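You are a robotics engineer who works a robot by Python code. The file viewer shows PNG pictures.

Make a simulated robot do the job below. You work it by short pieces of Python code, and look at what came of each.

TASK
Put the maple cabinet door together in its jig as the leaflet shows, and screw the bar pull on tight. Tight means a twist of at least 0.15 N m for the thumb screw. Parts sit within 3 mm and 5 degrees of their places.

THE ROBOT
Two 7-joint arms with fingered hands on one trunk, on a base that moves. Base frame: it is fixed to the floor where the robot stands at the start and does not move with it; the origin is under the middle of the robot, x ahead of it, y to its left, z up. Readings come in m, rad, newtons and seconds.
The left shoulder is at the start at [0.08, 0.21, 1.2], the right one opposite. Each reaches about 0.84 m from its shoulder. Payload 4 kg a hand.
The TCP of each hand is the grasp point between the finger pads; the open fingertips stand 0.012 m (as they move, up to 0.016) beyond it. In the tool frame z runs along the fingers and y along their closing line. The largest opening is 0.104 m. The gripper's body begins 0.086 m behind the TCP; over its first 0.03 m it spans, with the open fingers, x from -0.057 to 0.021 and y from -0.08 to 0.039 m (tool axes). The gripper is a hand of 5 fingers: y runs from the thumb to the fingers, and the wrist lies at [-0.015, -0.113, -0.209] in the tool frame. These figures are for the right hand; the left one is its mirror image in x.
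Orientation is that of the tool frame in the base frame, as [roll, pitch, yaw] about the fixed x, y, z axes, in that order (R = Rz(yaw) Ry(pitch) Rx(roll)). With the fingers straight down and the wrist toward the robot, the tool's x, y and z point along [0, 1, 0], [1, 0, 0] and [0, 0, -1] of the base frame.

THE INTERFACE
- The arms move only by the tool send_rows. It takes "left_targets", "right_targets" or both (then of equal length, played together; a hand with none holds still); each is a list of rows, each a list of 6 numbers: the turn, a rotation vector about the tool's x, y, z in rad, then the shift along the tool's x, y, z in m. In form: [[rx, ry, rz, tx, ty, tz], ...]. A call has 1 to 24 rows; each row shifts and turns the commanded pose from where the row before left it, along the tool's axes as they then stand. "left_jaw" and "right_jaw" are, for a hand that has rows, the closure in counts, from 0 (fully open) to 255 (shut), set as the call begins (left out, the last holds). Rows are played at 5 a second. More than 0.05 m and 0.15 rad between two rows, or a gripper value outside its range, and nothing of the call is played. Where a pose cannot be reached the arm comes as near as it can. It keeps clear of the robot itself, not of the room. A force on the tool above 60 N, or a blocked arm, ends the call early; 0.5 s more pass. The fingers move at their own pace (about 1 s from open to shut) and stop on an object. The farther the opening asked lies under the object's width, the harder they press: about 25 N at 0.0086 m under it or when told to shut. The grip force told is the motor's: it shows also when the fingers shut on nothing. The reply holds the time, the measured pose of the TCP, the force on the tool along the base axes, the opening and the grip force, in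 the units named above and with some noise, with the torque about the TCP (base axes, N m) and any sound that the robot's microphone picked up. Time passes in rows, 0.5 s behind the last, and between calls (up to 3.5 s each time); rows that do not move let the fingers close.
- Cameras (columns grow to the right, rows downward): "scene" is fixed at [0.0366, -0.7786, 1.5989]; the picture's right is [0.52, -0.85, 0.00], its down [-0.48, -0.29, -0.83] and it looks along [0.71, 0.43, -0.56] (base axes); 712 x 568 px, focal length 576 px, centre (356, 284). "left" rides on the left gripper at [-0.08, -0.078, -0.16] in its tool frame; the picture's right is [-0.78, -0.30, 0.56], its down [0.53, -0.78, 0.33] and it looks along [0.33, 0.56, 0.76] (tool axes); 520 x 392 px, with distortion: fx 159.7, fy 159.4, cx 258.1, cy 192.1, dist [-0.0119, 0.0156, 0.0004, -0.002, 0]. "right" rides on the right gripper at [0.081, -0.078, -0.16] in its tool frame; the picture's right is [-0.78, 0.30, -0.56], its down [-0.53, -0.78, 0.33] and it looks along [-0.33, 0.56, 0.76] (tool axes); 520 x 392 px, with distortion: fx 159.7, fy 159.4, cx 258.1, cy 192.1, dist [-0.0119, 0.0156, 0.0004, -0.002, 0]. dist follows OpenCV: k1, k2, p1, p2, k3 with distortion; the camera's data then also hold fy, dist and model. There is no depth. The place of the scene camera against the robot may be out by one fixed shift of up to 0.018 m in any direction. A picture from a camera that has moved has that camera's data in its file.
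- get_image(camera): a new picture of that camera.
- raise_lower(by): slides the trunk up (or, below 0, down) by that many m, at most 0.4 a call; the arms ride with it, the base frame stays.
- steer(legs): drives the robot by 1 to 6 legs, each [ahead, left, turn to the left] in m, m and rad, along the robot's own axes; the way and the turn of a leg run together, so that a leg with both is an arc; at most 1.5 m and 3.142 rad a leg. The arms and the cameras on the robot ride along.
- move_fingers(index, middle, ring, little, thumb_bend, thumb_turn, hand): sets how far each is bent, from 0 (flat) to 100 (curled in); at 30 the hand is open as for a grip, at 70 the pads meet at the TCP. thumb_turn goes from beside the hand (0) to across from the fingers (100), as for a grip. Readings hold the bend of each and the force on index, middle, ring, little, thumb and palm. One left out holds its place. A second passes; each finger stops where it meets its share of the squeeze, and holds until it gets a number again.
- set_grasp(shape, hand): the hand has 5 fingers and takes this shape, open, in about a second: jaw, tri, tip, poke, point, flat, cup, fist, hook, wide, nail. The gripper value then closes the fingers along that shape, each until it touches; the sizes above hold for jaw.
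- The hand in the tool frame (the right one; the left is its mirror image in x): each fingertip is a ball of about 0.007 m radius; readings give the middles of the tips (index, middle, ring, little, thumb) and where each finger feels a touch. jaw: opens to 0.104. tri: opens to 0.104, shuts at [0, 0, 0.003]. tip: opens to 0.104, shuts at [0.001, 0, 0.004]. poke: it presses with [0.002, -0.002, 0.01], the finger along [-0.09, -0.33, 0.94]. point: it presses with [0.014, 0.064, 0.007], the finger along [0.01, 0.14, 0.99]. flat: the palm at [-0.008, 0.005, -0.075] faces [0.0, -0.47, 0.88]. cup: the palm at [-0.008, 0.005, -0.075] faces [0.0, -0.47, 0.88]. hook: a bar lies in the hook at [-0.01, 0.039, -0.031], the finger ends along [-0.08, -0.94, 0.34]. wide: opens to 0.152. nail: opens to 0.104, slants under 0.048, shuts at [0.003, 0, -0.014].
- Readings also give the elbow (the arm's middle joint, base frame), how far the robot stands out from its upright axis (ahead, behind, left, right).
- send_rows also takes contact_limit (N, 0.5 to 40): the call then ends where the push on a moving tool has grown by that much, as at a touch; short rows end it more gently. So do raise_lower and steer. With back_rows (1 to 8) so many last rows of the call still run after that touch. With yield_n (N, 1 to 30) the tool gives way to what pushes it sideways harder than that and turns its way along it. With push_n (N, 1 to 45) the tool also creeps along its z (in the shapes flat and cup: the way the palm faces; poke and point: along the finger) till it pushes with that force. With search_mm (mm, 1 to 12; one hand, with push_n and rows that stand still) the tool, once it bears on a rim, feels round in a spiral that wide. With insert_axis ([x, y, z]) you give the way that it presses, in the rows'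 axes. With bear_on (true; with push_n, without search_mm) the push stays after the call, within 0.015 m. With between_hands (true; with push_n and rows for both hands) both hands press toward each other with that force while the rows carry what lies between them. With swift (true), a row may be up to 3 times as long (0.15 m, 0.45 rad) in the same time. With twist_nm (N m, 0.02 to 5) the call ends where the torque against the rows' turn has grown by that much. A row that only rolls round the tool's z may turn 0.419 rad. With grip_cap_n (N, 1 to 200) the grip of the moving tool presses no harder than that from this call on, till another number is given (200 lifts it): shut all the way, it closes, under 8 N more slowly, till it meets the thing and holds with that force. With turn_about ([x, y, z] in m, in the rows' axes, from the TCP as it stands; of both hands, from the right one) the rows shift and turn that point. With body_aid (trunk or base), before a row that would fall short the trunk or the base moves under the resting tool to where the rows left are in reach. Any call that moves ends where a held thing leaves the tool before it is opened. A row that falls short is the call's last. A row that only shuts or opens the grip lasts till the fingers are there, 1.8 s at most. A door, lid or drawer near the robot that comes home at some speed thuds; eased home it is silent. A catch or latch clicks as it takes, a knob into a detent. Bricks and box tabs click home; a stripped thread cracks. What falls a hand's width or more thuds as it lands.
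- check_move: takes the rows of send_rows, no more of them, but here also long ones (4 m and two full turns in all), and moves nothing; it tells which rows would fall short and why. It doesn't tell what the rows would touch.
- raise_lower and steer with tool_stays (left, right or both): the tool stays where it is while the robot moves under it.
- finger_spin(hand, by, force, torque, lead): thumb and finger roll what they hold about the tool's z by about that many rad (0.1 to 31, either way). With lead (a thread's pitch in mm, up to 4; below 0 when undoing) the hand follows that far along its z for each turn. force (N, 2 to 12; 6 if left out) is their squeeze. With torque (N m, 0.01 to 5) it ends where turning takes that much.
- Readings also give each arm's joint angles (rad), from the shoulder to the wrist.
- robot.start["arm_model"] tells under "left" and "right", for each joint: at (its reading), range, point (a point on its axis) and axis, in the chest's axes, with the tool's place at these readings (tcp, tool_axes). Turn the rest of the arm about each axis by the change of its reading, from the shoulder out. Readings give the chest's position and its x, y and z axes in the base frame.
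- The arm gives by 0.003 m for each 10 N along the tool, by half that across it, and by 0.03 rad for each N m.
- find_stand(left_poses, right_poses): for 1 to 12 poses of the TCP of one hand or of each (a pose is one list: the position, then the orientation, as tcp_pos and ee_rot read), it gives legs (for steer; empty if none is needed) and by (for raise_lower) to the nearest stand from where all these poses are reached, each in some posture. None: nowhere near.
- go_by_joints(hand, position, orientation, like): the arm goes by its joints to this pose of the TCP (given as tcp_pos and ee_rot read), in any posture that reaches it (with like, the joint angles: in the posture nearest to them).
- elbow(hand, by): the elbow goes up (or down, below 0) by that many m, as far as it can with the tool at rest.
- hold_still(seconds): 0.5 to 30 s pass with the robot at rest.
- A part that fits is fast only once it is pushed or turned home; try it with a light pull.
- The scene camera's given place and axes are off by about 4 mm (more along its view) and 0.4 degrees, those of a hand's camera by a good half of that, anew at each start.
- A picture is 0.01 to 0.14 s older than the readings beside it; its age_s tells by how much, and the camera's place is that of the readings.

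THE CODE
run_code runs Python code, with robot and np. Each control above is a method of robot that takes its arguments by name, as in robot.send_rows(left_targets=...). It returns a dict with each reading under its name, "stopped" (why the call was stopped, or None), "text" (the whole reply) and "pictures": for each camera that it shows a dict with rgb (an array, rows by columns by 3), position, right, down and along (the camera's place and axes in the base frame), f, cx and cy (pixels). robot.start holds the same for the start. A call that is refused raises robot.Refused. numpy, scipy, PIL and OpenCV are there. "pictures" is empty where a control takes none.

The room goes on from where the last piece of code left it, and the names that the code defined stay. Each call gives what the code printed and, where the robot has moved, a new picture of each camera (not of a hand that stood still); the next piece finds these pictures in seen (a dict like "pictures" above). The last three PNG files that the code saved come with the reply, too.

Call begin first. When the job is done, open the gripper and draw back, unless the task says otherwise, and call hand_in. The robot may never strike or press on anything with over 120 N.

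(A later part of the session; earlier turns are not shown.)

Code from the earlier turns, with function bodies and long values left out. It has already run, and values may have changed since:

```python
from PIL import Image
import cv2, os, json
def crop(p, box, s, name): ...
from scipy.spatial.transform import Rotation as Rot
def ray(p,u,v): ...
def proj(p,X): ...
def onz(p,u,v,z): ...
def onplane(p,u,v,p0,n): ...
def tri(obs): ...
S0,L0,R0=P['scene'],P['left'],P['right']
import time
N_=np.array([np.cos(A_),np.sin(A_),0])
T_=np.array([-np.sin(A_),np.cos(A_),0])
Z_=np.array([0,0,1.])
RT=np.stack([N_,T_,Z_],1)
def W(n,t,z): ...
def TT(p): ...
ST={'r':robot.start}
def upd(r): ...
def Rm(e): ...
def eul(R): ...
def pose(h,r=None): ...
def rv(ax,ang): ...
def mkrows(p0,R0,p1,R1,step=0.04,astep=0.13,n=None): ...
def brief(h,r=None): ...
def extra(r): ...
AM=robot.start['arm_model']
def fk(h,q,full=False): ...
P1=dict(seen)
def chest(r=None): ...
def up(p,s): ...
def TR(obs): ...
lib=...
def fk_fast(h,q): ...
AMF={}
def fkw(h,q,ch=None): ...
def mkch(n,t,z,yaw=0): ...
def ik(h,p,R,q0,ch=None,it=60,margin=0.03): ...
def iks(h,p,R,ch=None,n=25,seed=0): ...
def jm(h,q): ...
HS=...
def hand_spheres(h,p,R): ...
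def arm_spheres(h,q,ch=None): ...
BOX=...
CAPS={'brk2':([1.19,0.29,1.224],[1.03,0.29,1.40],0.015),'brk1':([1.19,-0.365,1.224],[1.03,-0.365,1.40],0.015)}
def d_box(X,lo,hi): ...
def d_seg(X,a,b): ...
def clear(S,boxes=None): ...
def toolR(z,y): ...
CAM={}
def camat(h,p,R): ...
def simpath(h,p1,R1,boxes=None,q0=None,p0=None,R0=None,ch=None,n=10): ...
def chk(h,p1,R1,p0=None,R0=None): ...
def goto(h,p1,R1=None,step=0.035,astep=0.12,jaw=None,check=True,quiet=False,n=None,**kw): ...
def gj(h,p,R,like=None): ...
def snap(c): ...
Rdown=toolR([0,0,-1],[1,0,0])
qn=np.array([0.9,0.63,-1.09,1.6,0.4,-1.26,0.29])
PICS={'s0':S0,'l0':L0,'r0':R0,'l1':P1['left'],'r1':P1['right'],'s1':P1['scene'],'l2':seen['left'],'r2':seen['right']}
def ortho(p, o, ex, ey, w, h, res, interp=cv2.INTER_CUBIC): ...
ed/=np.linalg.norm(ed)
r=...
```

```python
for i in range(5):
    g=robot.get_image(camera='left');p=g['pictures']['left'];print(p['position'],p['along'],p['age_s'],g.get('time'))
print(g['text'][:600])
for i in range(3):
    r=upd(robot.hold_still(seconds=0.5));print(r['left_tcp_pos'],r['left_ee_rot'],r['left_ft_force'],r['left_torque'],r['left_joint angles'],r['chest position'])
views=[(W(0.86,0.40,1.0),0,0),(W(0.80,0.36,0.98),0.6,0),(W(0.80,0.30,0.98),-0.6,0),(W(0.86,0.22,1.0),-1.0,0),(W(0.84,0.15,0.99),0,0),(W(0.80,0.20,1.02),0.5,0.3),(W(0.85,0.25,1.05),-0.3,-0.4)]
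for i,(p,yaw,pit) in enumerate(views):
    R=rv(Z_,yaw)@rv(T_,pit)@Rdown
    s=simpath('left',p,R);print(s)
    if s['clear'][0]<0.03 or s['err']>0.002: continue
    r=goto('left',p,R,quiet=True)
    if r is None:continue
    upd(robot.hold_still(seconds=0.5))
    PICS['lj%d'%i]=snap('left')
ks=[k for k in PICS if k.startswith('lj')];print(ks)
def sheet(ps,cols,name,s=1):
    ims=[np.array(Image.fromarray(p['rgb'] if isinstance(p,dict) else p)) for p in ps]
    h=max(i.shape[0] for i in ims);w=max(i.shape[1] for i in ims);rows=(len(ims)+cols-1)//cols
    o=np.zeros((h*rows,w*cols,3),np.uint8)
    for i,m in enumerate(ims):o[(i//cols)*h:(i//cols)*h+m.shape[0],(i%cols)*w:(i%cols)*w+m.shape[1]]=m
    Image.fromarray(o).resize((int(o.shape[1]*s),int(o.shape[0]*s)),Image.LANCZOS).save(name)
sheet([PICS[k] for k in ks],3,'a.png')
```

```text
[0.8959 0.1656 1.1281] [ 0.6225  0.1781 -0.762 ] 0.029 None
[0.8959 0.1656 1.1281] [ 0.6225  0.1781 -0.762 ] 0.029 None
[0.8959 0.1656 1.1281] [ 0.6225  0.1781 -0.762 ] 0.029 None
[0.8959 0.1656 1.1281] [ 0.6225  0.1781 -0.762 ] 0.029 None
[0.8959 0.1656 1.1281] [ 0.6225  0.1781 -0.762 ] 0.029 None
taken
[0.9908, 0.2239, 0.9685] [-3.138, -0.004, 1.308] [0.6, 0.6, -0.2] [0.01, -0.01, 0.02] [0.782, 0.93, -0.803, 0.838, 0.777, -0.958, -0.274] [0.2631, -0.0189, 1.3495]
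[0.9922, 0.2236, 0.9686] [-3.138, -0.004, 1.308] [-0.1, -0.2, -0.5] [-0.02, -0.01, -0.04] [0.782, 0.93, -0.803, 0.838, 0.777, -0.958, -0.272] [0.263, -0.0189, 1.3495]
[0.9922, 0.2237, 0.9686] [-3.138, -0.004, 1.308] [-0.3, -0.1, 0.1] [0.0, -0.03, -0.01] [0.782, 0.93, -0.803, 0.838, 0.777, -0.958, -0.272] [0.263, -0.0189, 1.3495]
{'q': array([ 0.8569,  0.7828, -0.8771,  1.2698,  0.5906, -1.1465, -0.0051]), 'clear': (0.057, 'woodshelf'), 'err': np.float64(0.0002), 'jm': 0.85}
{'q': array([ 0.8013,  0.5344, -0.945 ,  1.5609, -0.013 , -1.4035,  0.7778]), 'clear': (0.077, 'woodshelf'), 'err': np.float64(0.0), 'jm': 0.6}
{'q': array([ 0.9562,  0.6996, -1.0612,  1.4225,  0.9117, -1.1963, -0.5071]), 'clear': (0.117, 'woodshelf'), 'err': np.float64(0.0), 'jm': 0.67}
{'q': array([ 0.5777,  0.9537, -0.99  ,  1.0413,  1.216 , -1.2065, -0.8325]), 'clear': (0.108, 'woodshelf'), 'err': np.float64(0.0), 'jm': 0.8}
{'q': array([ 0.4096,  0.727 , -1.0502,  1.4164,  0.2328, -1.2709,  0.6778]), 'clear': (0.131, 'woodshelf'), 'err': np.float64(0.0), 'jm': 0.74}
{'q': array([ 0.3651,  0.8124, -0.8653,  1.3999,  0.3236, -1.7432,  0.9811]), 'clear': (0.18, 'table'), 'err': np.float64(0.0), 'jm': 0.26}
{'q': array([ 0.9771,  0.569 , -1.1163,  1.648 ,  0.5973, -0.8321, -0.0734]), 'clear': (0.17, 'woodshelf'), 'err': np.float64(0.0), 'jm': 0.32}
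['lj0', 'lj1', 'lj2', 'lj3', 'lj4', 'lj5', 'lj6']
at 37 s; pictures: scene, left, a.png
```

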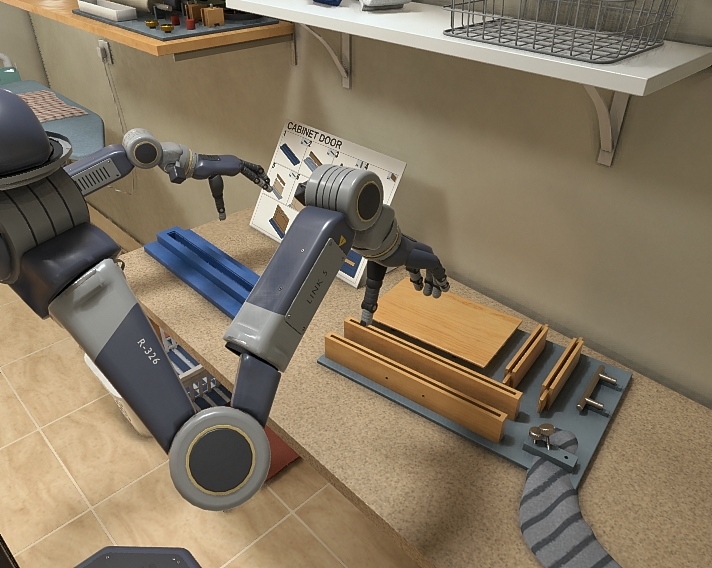

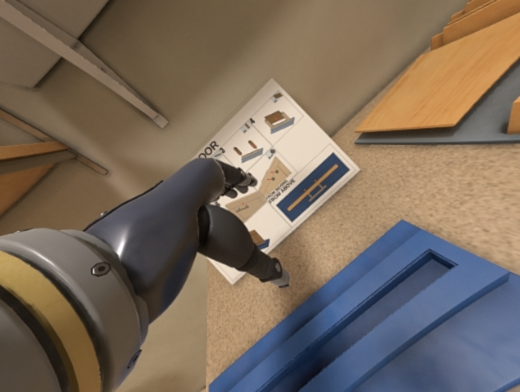

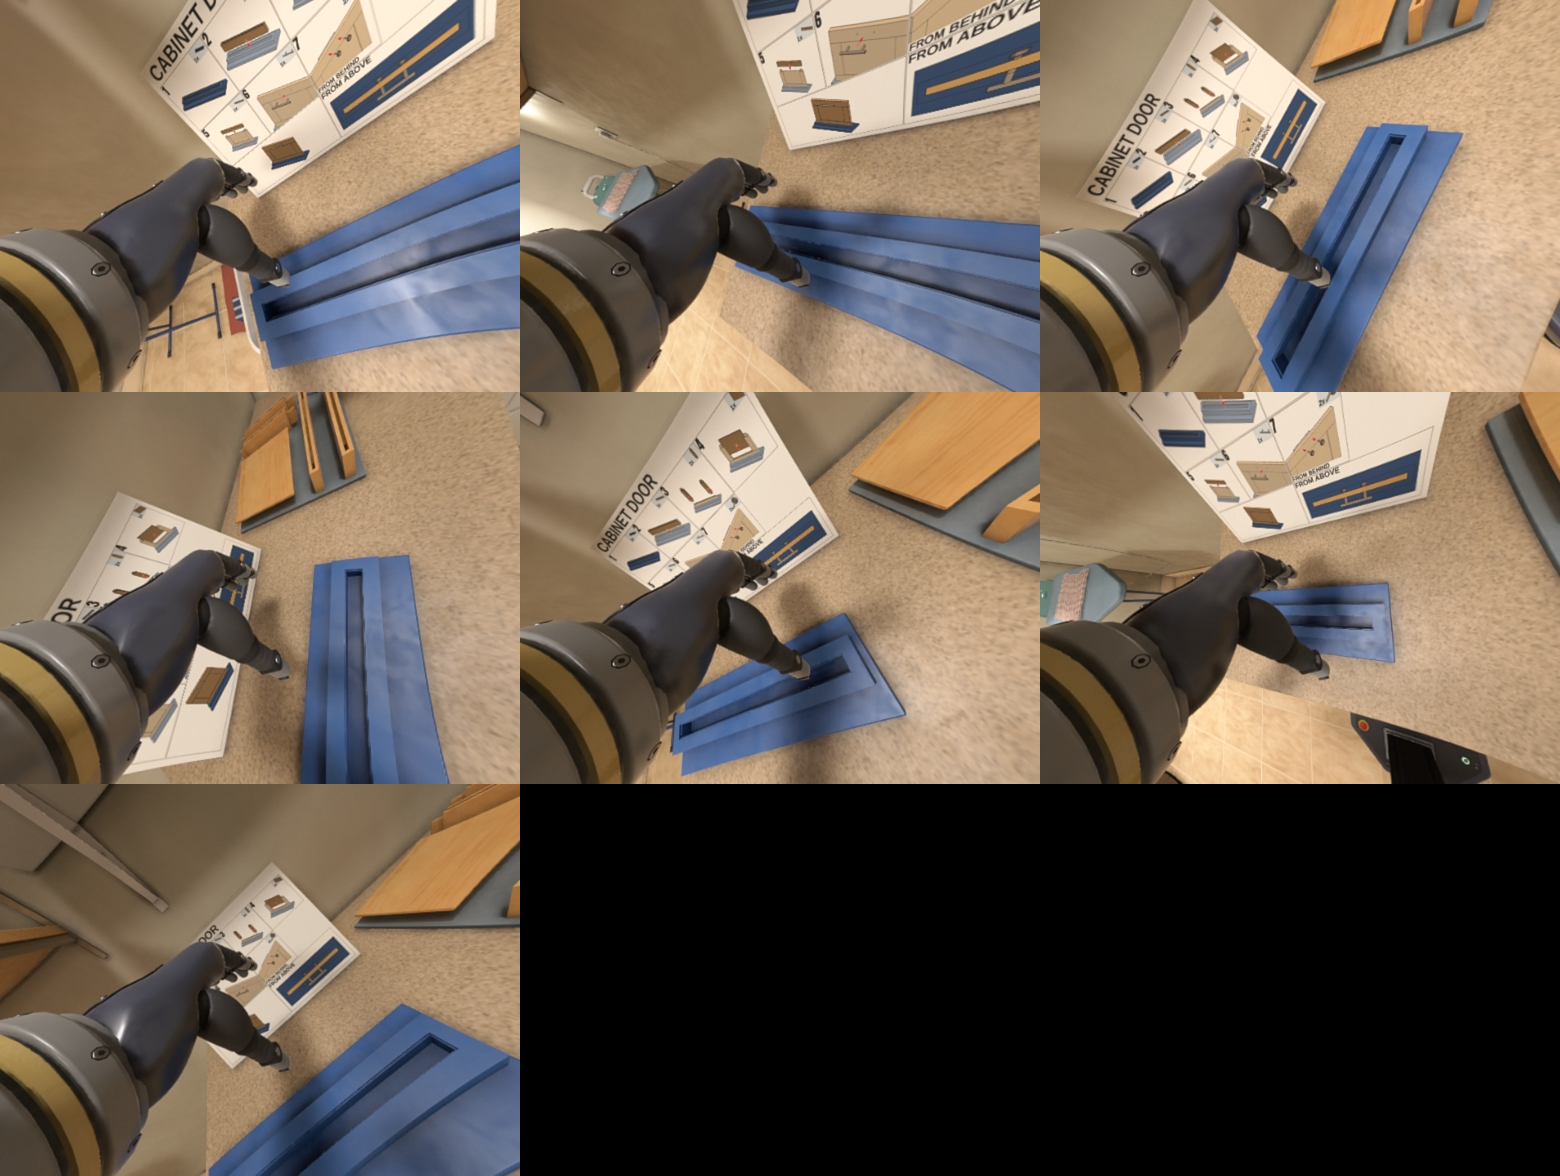

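```python
p_,R_=pose('left');c_=PICS['lj6'];print(R_.T@(c_['position']-p_),R_.T@c_['along'])
goto('left',W(0.70,0.40,1.10),Rdown)
views=[(W(0.88,0.02,1.0),0,0),(W(0.85,0.05,0.99),0.7,0),(W(0.80,-0.10,1.0),-0.5,0),(W(0.88,-0.20,1.0),0,0),(W(0.84,-0.30,1.0),0.6,0),(W(0.88,-0.40,1.0),0,0),(W(0.86,-0.46,0.99),-0.5,0),(W(0.80,-0.55,0.99),0.5,0),(W(0.84,-0.56,0.99),0.0,-0.3)]
for i,(p,yaw,pit) in enumerate(views):
    R=rv(Z_,yaw)@rv(T_,pit)@Rdown
    s=simpath('right',p,R);print(s)
    if s['clear'][0]<0.03 or s['err']>0.002: continue
    r=goto('right',p,R,quiet=True)
    if r is None:continue
    upd(robot.hold_still(seconds=0.6))
    PICS['rj%d'%i]=c_=snap('right');p_,R_=pose('right');print(R_.T@(c_['position']-p_),R_.T@c_['along'])
ks=[k for k in PICS if k.startswith('rj')];print(ks)
sheet([PICS[k] for k in ks],3,'a.png')
```

```text
[-0.0782 -0.0769 -0.1574] [0.3343 0.5538 0.7626]
left T [0.7015 0.4    1.0999] z [-0.009 -0.002 -1.   ] y [ 1.    -0.004 -0.009] F [ 0.2  0.1 -0.1] M [ 0.01  0.04 -0.02] op 0.1036 gf 0.1 | stop: None
  > left joints allow a turn about the tool's z of: [3.316, -1.047]
{'q': array([ 0.1798,  0.9663, -1.1473,  1.1467,  0.3693, -1.2049,  0.8791]), 'clear': (0.154, 'leaflet'), 'err': np.float64(0.0), 'jm': 0.52}
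[ 0.0793 -0.0748 -0.1605] [-0.3316  0.556   0.7622]
{'q': array([ 0.2921,  0.9545, -1.1938,  1.1693,  0.8373, -0.9737,  0.0453]), 'clear': (0.156, 'leaflet'), 'err': np.float64(0.0), 'jm': 0.83}
[ 0.0804 -0.0783 -0.1615] [-0.3353  0.5523  0.7631]
{'q': array([ 0.4986,  0.7207, -1.1836,  1.5679,  0.0708, -1.5954,  1.1874]), 'clear': (0.165, 'leaflet'), 'err': np.float64(0.0), 'jm': 0.41}
[ 0.0805 -0.0776 -0.1601] [-0.3322  0.5554  0.7623]
{'q': array([ 0.7397,  0.8903, -1.14  ,  1.2864,  0.5704, -1.0974,  0.3771]), 'clear': (0.189, 'table'), 'err': np.float64(0.0), 'jm': 0.46}
[ 0.0786 -0.0778 -0.1605] [-0.3333  0.5555  0.7619]
{'q': array([ 0.9808,  0.9688, -1.0934,  1.0915,  1.2487, -1.1472, -0.7458]), 'clear': (0.189, 'table'), 'err': np.float64(0.0), 'jm': 0.86}
[ 0.0806 -0.0777 -0.161 ] [-0.3351  0.5565  0.7602]
{'q': array([ 0.9473,  1.0339, -1.0562,  0.9214,  0.9794, -0.9647, -0.2203]), 'clear': (0.188, 'table'), 'err': np.float64(0.0), 'jm': 0.88}
[ 0.0808 -0.0759 -0.1588] [-0.3344  0.5569  0.7604]
{'q': array([ 0.997 ,  1.0063, -1.0946,  0.9538,  0.6235, -0.9676,  0.3846]), 'clear': (0.179, 'table'), 'err': np.float64(0.0), 'jm': 0.87}
[ 0.0809 -0.0773 -0.1593] [-0.3339  0.5558  0.7613]
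{'q': array([ 0.9007,  1.3054, -0.8466,  0.0349,  1.5102, -1.2442, -1.5649]), 'clear': (0.179, 'table'), 'err': np.float64(0.0084), 'jm': 0.0}
{'q': array([ 1.1029,  1.0308, -0.8342,  0.5356,  1.5247, -0.8037, -1.1112]), 'clear': (0.176, 'table'), 'err': np.float64(0.0), 'jm': 0.5}
[ 0.08   -0.0779 -0.1588] [-0.3347  0.5558  0.761 ]
['rj0', 'rj1', 'rj2', 'rj3', 'rj4', 'rj5', 'rj6', 'rj8']
at 61 s; pictures: scene, right, left, a.png
```

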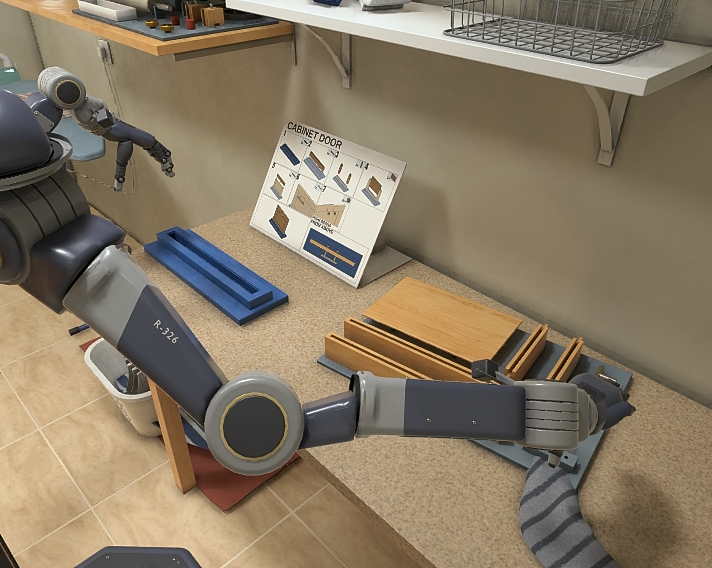

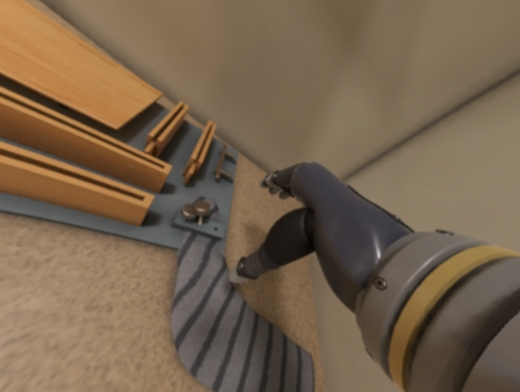

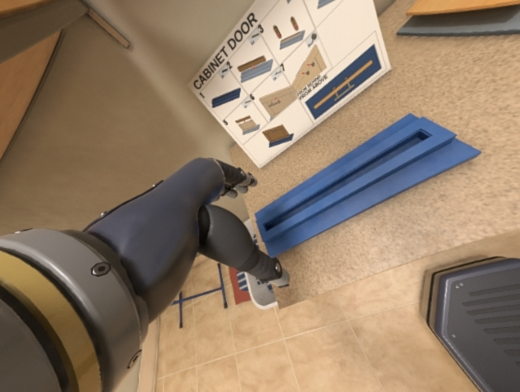

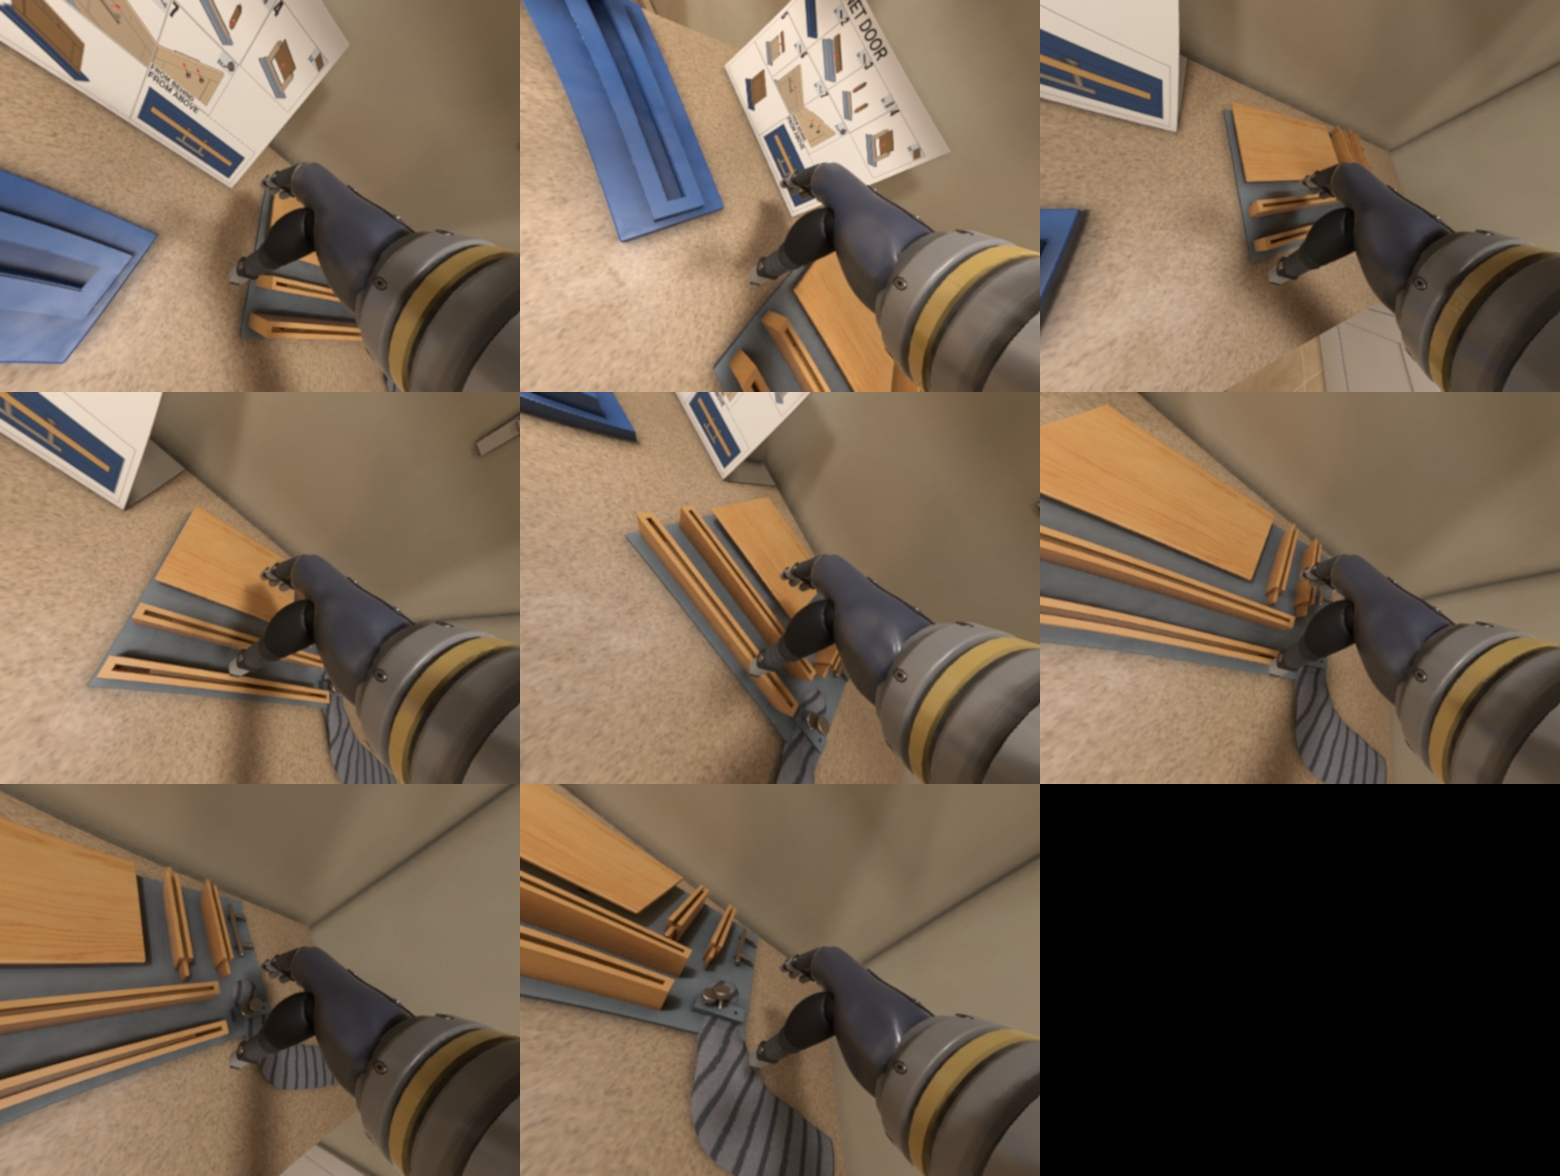

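```python
for i in range(8):
    r=upd(robot.hold_still(seconds=0.5));c_=snap('right');p_,R_=pose('right')
    print(p_,r['right_ee_rot'],c_['position'],c_['along'],R_.T@(c_['position']-p_),fkw('right',r['right_joint angles'])[0])
for i in range(4):
    r=upd(robot.send_rows(right_targets=[[0]*6]));c_=r['pictures'].get('right');p_,R_=pose('right')
    print(p_,r['right_ee_rot'],r['pictures'].keys(),c_ and c_['position'],snap('right')['position'])
crop(PICS['rj8'],(140,130,270,260),9,'a.png')
```

```text
[ 0.6691 -0.7574  0.9895] [2.842, -0.001, 1.312] [ 0.5723 -0.6491  1.1183] [ 0.645  -0.5164 -0.5633] [ 0.08   -0.0779 -0.1588] [ 0.6668 -0.7547  0.9926]
[ 0.6691 -0.7574  0.9895] [2.842, -0.001, 1.312] [ 0.5723 -0.649   1.1184] [ 0.6449 -0.5164 -0.5634] [ 0.0801 -0.0779 -0.1589] [ 0.6668 -0.7547  0.9926]
[ 0.6691 -0.7574  0.9895] [2.842, -0.001, 1.312] [ 0.5723 -0.649   1.1184] [ 0.6449 -0.5164 -0.5634] [ 0.0801 -0.0779 -0.1589] [ 0.6668 -0.7547  0.9926]
[ 0.6691 -0.7574  0.9895] [2.842, -0.001, 1.312] [ 0.5723 -0.649   1.1184] [ 0.6449 -0.5164 -0.5634] [ 0.0801 -0.0779 -0.1589] [ 0.6668 -0.7547  0.9926]
[ 0.6691 -0.7574  0.9895] [2.842, -0.001, 1.312] [ 0.5723 -0.649   1.1183] [ 0.6449 -0.5164 -0.5634] [ 0.0801 -0.0779 -0.1588] [ 0.6668 -0.7547  0.9926]
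[ 0.6691 -0.7574  0.9895] [2.842, -0.001, 1.312] [ 0.5723 -0.649   1.1184] [ 0.6449 -0.5165 -0.5634] [ 0.0801 -0.0779 -0.1589] [ 0.6668 -0.7547  0.9926]
[ 0.6691 -0.7574  0.9895] [2.842, -0.001, 1.312] [ 0.5723 -0.649   1.1184] [ 0.6449 -0.5164 -0.5634] [ 0.0801 -0.0779 -0.1589] [ 0.6668 -0.7547  0.9926]
[ 0.6691 -0.7574  0.9895] [2.842, -0.001, 1.312] [ 0.5723 -0.649   1.1184] [ 0.6449 -0.5164 -0.5634] [ 0.0801 -0.0779 -0.1589] [ 0.6668 -0.7547  0.9926]
[ 0.6691 -0.7574  0.9895] [2.842, -0.001, 1.312] dict_keys([]) None [ 0.5723 -0.649   1.1184]
[ 0.6691 -0.7574  0.9895] [2.842, -0.001, 1.312] dict_keys([]) None [ 0.5723 -0.649   1.1184]
[ 0.6691 -0.7574  0.9895] [2.842, -0.001, 1.312] dict_keys([]) None [ 0.5723 -0.649   1.1184]
[ 0.6691 -0.7574  0.9895] [2.842, -0.001, 1.312] dict_keys([]) None [ 0.5723 -0.649   1.1183]
at 66 s; pictures: scene, a.png
```

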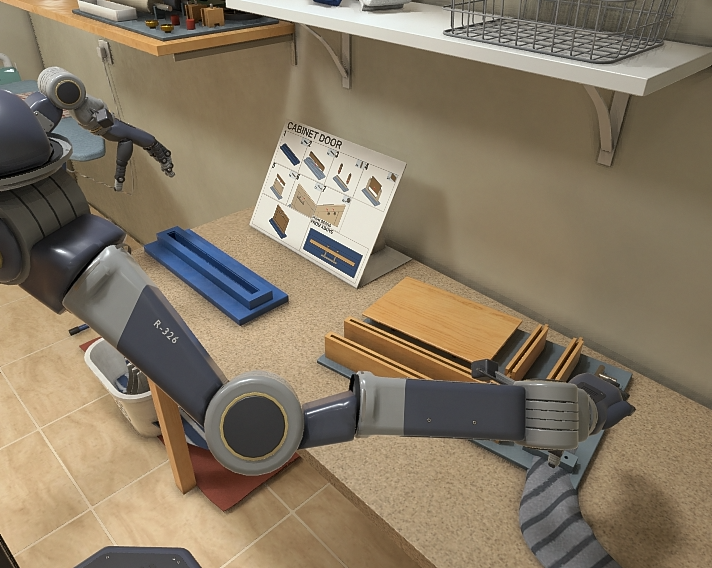

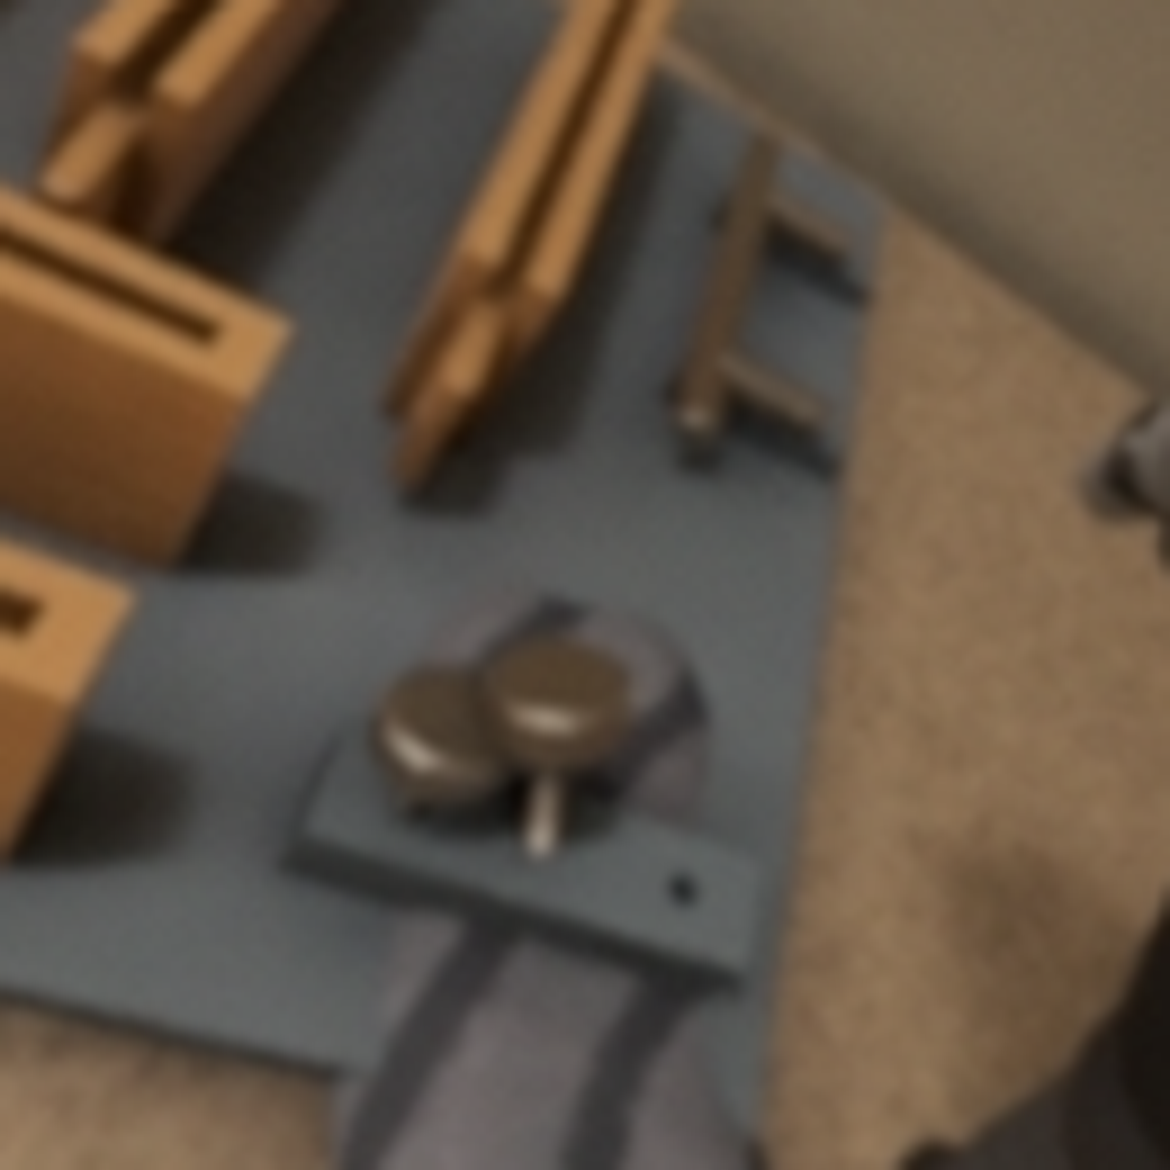

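```python
prev=None
for i in range(8):
    r=upd(robot.send_rows(right_targets=[[0,0,0,0,0,-0.004],[0]*6,[0]*6]));c_=snap('right');p_,R_=pose('right')
    cur=np.r_[p_,c_['position'],fkw('right',r['right_joint angles'])[0]]
    if prev is not None: print(((cur-prev)*1000).round(1),r['right_ee_rot'],c_['along'],r['pictures'].keys())
    prev=cur
```

```text
[-0.4 -0.6  4.6 -2.8  1.2  4.1 -1.2  1.   4.2] [2.842, 0.001, 1.312] [ 0.645  -0.5164 -0.5633] dict_keys([])
[-2.2  2.1  2.9 -1.3 -0.3  4.1 -0.3  0.2  3.5] [2.842, -0.001, 1.312] [ 0.6447 -0.5169 -0.5632] dict_keys([])
[-0.3 -0.5  4.4 -0.9  0.4  4.4 -0.5 -0.2  4.6] [2.842, 0.001, 1.312] [ 0.645  -0.515  -0.5647] dict_keys([])
[-1.3  1.   4.8  0.1  0.3  3.5 -1.8  0.2  3.5] [2.842, -0.001, 1.312] [ 0.6435 -0.5178 -0.5637] dict_keys([])
[-0.9 -1.7  3.3 -2.   0.4  4.6 -1.   0.2  3.9] [2.842, -0.001, 1.312] [ 0.6444 -0.5168 -0.5636] dict_keys([])
[-2.2  2.   3.4 -0.3  0.5  3.6 -0.5  0.7  3.6] [2.842, 0.001, 1.312] [ 0.6446 -0.5161 -0.564 ] dict_keys([])
[-0.8 -0.2  4.7 -1.6  0.4  3.8 -1.8  0.8  4. ] [2.842, -0.001, 1.312] [ 0.6428 -0.5171 -0.5653] dict_keys([])
at 72 s; pictures: scene, right
```

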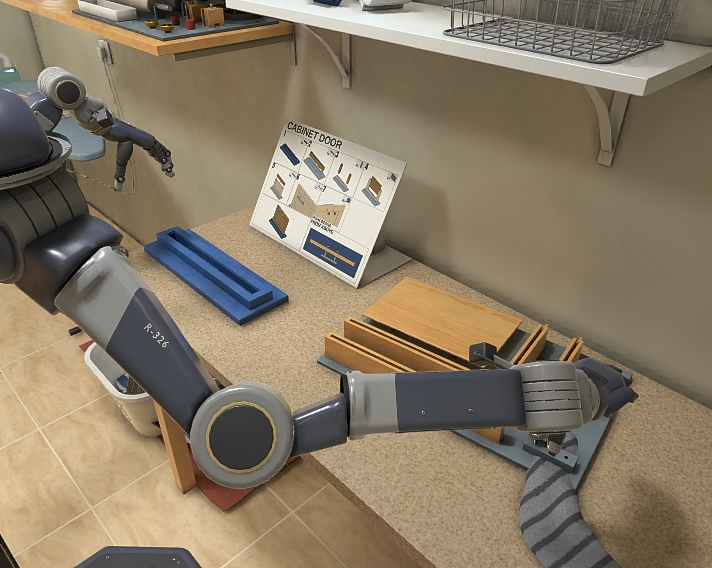

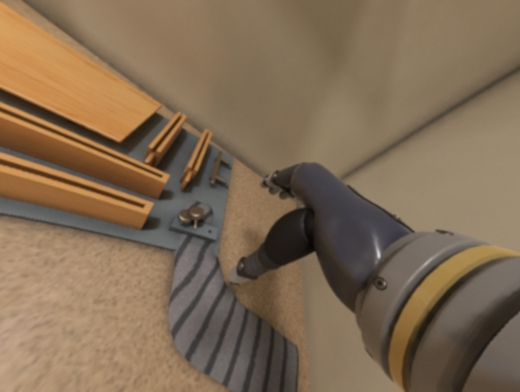

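```python
PICS['s2']=seen['scene'];PICS['r3']=seen['right']
def handmask(h):
    ps=[PICS[k]['rgb'].astype(np.float32) for k in PICS if k[0]==h[0]]
    m=np.ones((392,520),np.uint8)
    poly=np.array([[0,225],[70,222],[100,205],[160,175],[195,152],[225,155],[262,175],[255,200],[240,205],[262,250],[296,275],[290,294],[260,285],[205,262],[185,300],[155,330],[140,375],[120,392],[0,392]])
    if h=='right':poly=np.c_[520-poly[:,0],poly[:,1]]
    cv2.fillPoly(m,[poly.astype(np.int32)],0);return cv2.erode(m,np.ones((7,7),np.uint8))
MASK={'l':handmask('left'),'r':handmask('right'),'s':np.ones((568,712),np.uint8)}
def orthog(k,p,o,ex,ey,w,h,res):
    nx,ny=int(round(w/res)),int(round(h/res));X,Y=np.meshgrid(np.arange(nx)*res,np.arange(ny)*res)
    Pw=np.array(o)+X[...,None]*np.array(ex)+Y[...,None]*np.array(ey)
    uv=projf(p,Pw.reshape(-1,3)).reshape(ny,nx,2).astype(np.float32)
    g=cv2.cvtColor(p['rgb'],cv2.COLOR_RGB2GRAY).astype(np.float32)
    im=cv2.remap(g,uv[...,0],uv[...,1],cv2.INTER_CUBIC);m=cv2.remap(MASK[k[0]],uv[...,0],uv[...,1],cv2.INTER_NEAREST)
    m[((Pw-p['position'])@p['along'])<0.03]=0
    gx=np.gradient(uv,axis=1);gy=np.gradient(uv,axis=0);sc=np.sqrt(np.abs(gx[...,0]*gy[...,1]-gx[...,1]*gy[...,0]))
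    return im,m,sc
def projf(p,X):
    X=np.atleast_2d(X)-p['position'];z=X@p['along'];z=np.where(z<1e-3,1e-3,z);x=X@p['right']/z;y=X@p['down']/z
    if 'dist' in p:
        x=np.clip(x,-3,3);y=np.clip(y,-3,3)
        k1,k2,p1,p2,k3=p['dist'];r2=x*x+y*y;f=1+k1*r2+k2*r2*r2
        x,y=x*f+2*p1*x*y+p2*(r2+2*x*x),y*f+p1*(r2+2*y*y)+2*p2*x*y
    return np.stack([p['cx']+p['f']*x,p['cy']+p.get('fy',p['f'])*y],1)
def matchplane(pics,o,ex,ey,w,h,res,grid,half,srch,thr,hp,minsc):
    O={}
    for k,p in pics.items():
        im,m,sc=orthog(k,p,o,ex,ey,w,h,res)
        im=cv2.GaussianBlur(im,(0,0),0.8)-cv2.GaussianBlur(im,(0,0),hp)
        O[k]=(im,cv2.erode(m,np.ones((2*half+1,2*half+1),np.uint8),borderValue=0),sc)
    ny,nx=im.shape;tracks=[]
    for y in range(half+srch,ny-half-srch,grid):
        for x in range(half+srch,nx-half-srch,grid):
            ks=[k for k in O if O[k][1][y,x] and O[k][2][y,x]>minsc]
            if len(ks)<2:continue
            ks.sort(key=lambda k:-O[k][2][y,x]);best=[]
            for ref in ks[:3]:
                t=O[ref][0][y-half:y+half+1,x-half:x+half+1];tr=[(ref,0.,0.)]
                gy,gx=np.gradient(t);ev=np.linalg.eigvalsh([[np.sum(gx*gx),np.sum(gx*gy)],[np.sum(gx*gy),np.sum(gy*gy)]])
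                if ev[0]<0.25*ev[1]:continue
                for k in ks:
                    if k==ref:continue
                    c=cv2.matchTemplate(O[k][0][y-half-srch:y+half+srch+1,x-half-srch:x+half+srch+1],t,cv2.TM_CCOEFF_NORMED)
                    j,i=np.unravel_index(c.argmax(),c.shape)
                    if c[j,i]<thr or min(i,j)==0 or max(i,j)==2*srch:continue
                    dx=i-srch+.5*(c[j,i-1]-c[j,i+1])/(c[j,i-1]-2*c[j,i]+c[j,i+1]);dy=j-srch+.5*(c[j-1,i]-c[j+1,i])/(c[j-1,i]-2*c[j,i]+c[j+1,i])
                    tr.append((k,dx,dy))
                if len(tr)>len(best):best=tr
            if len(best)>=2:
                tracks.append((np.array(o)+x*res*np.array(ex)+y*res*np.array(ey),[(k,projf(pics[k],np.array(o)+(x+dx)*res*np.array(ex)+(y+dy)*res*np.array(ey))[0]) for k,dx,dy in best]))
    return tracks
use={k:v for k,v in PICS.items() if k not in('s1','s2')}
t0=time.time()
trL=matchplane(use,W(1.125,0.46,1.137),-T_,ed,0.44,0.32,0.001,24,18,12,0.7,6,0.25)
trT=matchplane(use,W(1.15,0.54,0.862),-T_,-N_,1.38,0.57,0.001,30,22,12,0.5,4,0.3)
from collections import Counter
print(time.time()-t0,len(trL),len(trT));print(Counter(k for t in trL for k,_ in t[1]));print(Counter(k for t in trT for k,_ in t[1]))
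```

```text
28.469897270202637 116 429
Counter({'s0': 114, 'rj1': 96, 'l2': 84, 'l0': 73, 'lj5': 71, 'lj0': 66, 'lf1': 65, 'lj2': 62, 'lf0': 58, 'lj4': 57, 'lf2': 48, 'lj6': 47, 'lj1': 46, 'rj0': 45, 'l1': 23, 'lj3': 20, 'rj4': 5, 'rj2': 3, 'rj3': 3, 'r2': 3, 'r0': 3})
Counter({'s0': 167, 'l2': 140, 'lj3': 135, 'r2': 130, 'rj1': 118, 'rj4': 114, 'lj5': 111, 'rj0': 99, 'rj2': 97, 'lj2': 95, 'lj4': 93, 'lj6': 87, 'l1': 87, 'l0': 79, 'lj1': 78, 'r3': 76, 'lj0': 73, 'rj3': 71, 'rj8': 70, 'lf0': 67, 'rj5': 60, 'r1': 56, 'lf1': 55, 'r0': 52, 'lf2': 51, 'rj6': 49})
at 72 s; pictures: none, as the robot has not moved
```

```python
from scipy.sparse import lil_matrix
def adj(p,d):
    Rc=np.stack([p['right'],p['down'],p['along']],1);U,_,Vt=np.linalg.svd(Rc);Rc=U@Vt
    q=dict(p);q['position']=p['position']+Rc@d[:3];R2=Rc@Rot.from_rotvec(d[3:]).as_matrix();q.update(right=R2[:,0],down=R2[:,1],along=R2[:,2]);return q
keys=list(use);ki={k:i for i,k in enumerate(keys)};ci={'s':0,'l':1,'r':2}
tracks=[t for t in trL if len(t[1])>=3]+[t for t in trT if len(t[1])>=3];nL=len([t for t in trL if len(t[1])>=3])
nl=np.cross(-T_,ed)
obsK=np.array([ki[k] for t in tracks for k,_ in t[1]]);obsP=np.array([i for i,t in enumerate(tracks) for _ in t[1]]);obsUV=np.array([uv for t in tracks for _,uv in t[1]])
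X0=np.array([t[0] for t in tracks]);NP=len(tracks);NK=len(keys)
oL=W(1.055,0.24,1.0)
def unpack(x):
    mount=x[:18].reshape(3,6);per=x[18:18+6*NK].reshape(NK,6);pl=x[18+6*NK:22+6*NK];ab=x[22+6*NK:].reshape(NP,2)
    X=X0.copy();X[:nL]+=ab[:nL,:1]*(-T_)+ab[:nL,1:]*ed
    X[:nL]+=nl*(pl[0]+pl[1]*((X[:nL]-oL)@T_)+pl[2]*((X[:nL]-oL)@ed))[:,None]
    X[nL:]+=ab[nL:,:1]*N_+ab[nL:,1:]*T_+pl[3]*Z_
    return mount,per,pl,X
wts=np.ones(len(obsK))
def resid(x):
    mount,per,pl,X=unpack(x);r=np.zeros((len(obsK),2))
    for k,i in ki.items():
        m=obsK==i
        if m.any():r[m]=projf(adj(use[k],mount[ci[k[0]]]+per[i]),X[obsP[m]])-obsUV[m]
    sp=np.array([[1e-5]*6 if k[0]=='s' else [.0006]*3+[.001]*3 for k in keys])
    sm=np.array([[.012]*3+[.008]*3,[.003]*3+[.005]*3,[.003]*3+[.005]*3])
    return np.r_[(r*wts[:,None]).ravel()/0.25,(per/sp).ravel(),(mount/sm).ravel()]
nx_=22+6*NK+2*NP;Jsp=lil_matrix((2*len(obsK)+6*NK+18,nx_),dtype=int)
for j,(k,pi) in enumerate(zip(obsK,obsP)):
    c=ci[keys[k][0]];cols=list(range(6*c,6*c+6))+list(range(18+6*k,24+6*k))+list(range(18+6*NK,22+6*NK))+[22+6*NK+2*pi,23+6*NK+2*pi]
    Jsp[2*j,cols]=1;Jsp[2*j+1,cols]=1
for j in range(6*NK):Jsp[2*len(obsK)+j,18+j]=1
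for j in range(18):Jsp[2*len(obsK)+6*NK+j,j]=1
from scipy.optimize._numdiff import approx_derivative,group_columns
import scipy.sparse as sps, scipy.sparse.linalg as spl
grp=group_columns(Jsp);x=np.zeros(nx_)
for it in range(12):
    J=approx_derivative(resid,x,method='2-point',abs_step=1e-6,sparsity=(Jsp,grp));r_=resid(x)
    H=(J.T@J).tocsc();x=x-spl.spsolve(H+sps.eye(nx_)*1e-3,J.T@r_)
    w0=wts.copy();wts=np.ones(len(obsK));e=np.linalg.norm(resid(x)[:2*len(obsK)].reshape(-1,2)*.25,axis=1);wts=1/np.sqrt(1+(e/(0.4 if it>2 else 1.5))**2)
mount,per,pl,X=unpack(x);print(np.median(e),np.percentile(e,90));print(mount*1000);print(pl);print((per*1000).std(0))
C=np.linalg.inv(H.toarray());print(np.sqrt(np.diag(C)[:18]).reshape(3,6)*1000,np.sqrt(np.diag(C)[18+6*NK:22+6*NK]))
MOUNT={'s':mount[0].copy(),'l':mount[1].copy(),'r':mount[2].copy()}
CP={k:adj(use[k],mount[ci[k[0]]]+per[ki[k]]) for k in keys}
```

```text
0.08858027476980965 0.8351422300563045
[[-2.7486 -6.6395 -9.0466 -4.4124  3.2259 -3.8992]
 [ 0.7973  1.7853  8.6993  2.3012  3.0139 -0.0826]
 [ 0.8533  0.101   1.2203 -3.7729 -2.0457 -0.4193]]
[ 0.0057  0.0001 -0.0457 -0.0011]
[0.5111 0.494  0.6435 0.7248 0.7584 0.7338]
[[0.8131 0.981  0.8997 0.4228 0.6227 0.423 ]
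 [0.6761 0.4411 0.7513 0.5167 0.4658 0.5548]
 [0.5989 0.529  0.7996 0.553  0.5172 0.5564]] [0.0006 0.0008 0.0008 0.001 ]
at 72 s; pictures: none, as the robot has not moved
```

```python
def cal(p,c): return adj(p,MOUNT[c[0]])
def snapc(c): return cal(snap(c),c)
def view(p,box,s,segs=(),pts=(),circ=()):
    x0,y0,x1,y1=[int(v) for v in box]
    im=np.array(Image.fromarray(p['rgb']).crop((x0,y0,x1,y1)).resize((int((x1-x0)*s),int((y1-y0)*s)),Image.BICUBIC))
    f=lambda uv:((uv-[x0,y0]+.5)*s-.5)
    for a,b in segs:
        Xs=np.linspace(a,b,12)
        if (((Xs-p['position'])@p['along'])<0.02).any():continue
        cv2.polylines(im,[(f(projf(p,Xs))*16).astype(np.int32)],False,(0,255,0),1,cv2.LINE_AA,4)
    for X in pts: cv2.drawMarker(im,tuple(f(projf(p,X))[0].round().astype(int)),(255,0,0),cv2.MARKER_CROSS,9,1)
    for X,rad in circ:
        cv2.circle(im,tuple(f(projf(p,X))[0].round().astype(int)),int(rad*p['f']/((X-p['position'])@p['along'])*s),(0,255,0),1)
    return im
def tips(h):
    p,R=pose(h);return np.array(ST['r'][h+'_fingertips'])@R.T+p
sheet([view(snapc('left'),(210,150,310,300),5,circ=[(x,.007) for x in tips('left')]),view(snapc('right'),(210,150,310,300),5,circ=[(x,.007) for x in tips('right')])],2,'a.png')
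def top(p,n0,n1,t0,t1,z,res,grid=0.01):
    im=ortho(p,W(n1,t1,z),-T_,-N_,t1-t0,n1-n0,res).copy()
    for t in np.arange(np.ceil(t0/grid)*grid,t1,grid):
        x=int(round((t1-t)/res-.5));big=abs(t/0.05-round(t/0.05))<1e-6 or grid>=0.05
        cv2.line(im,(x,0),(x,14 if big else 6),(255,255,0),1)
        if big:cv2.putText(im,'%.2f'%t,(x+2,26),0,0.4,(255,255,0),1)
    for n in np.arange(np.ceil(n0/grid)*grid,n1,grid):
        y=int(round((n1-n)/res-.5));big=abs(n/0.05-round(n/0.05))<1e-6
        cv2.line(im,(0,y),(14 if big else 6,y),(255,255,0),1)
        if big:cv2.putText(im,'%.2f'%n,(16,y+4),0,0.4,(255,255,0),1)
    return im
sheet([top(CP[k],0.70,0.86,0.08,0.56,0.895,0.0005) for k in('lj0','lj2','lj3','rj1')],1,'b.png')
```

```text
at 72 s; pictures: a.png, b.png
```

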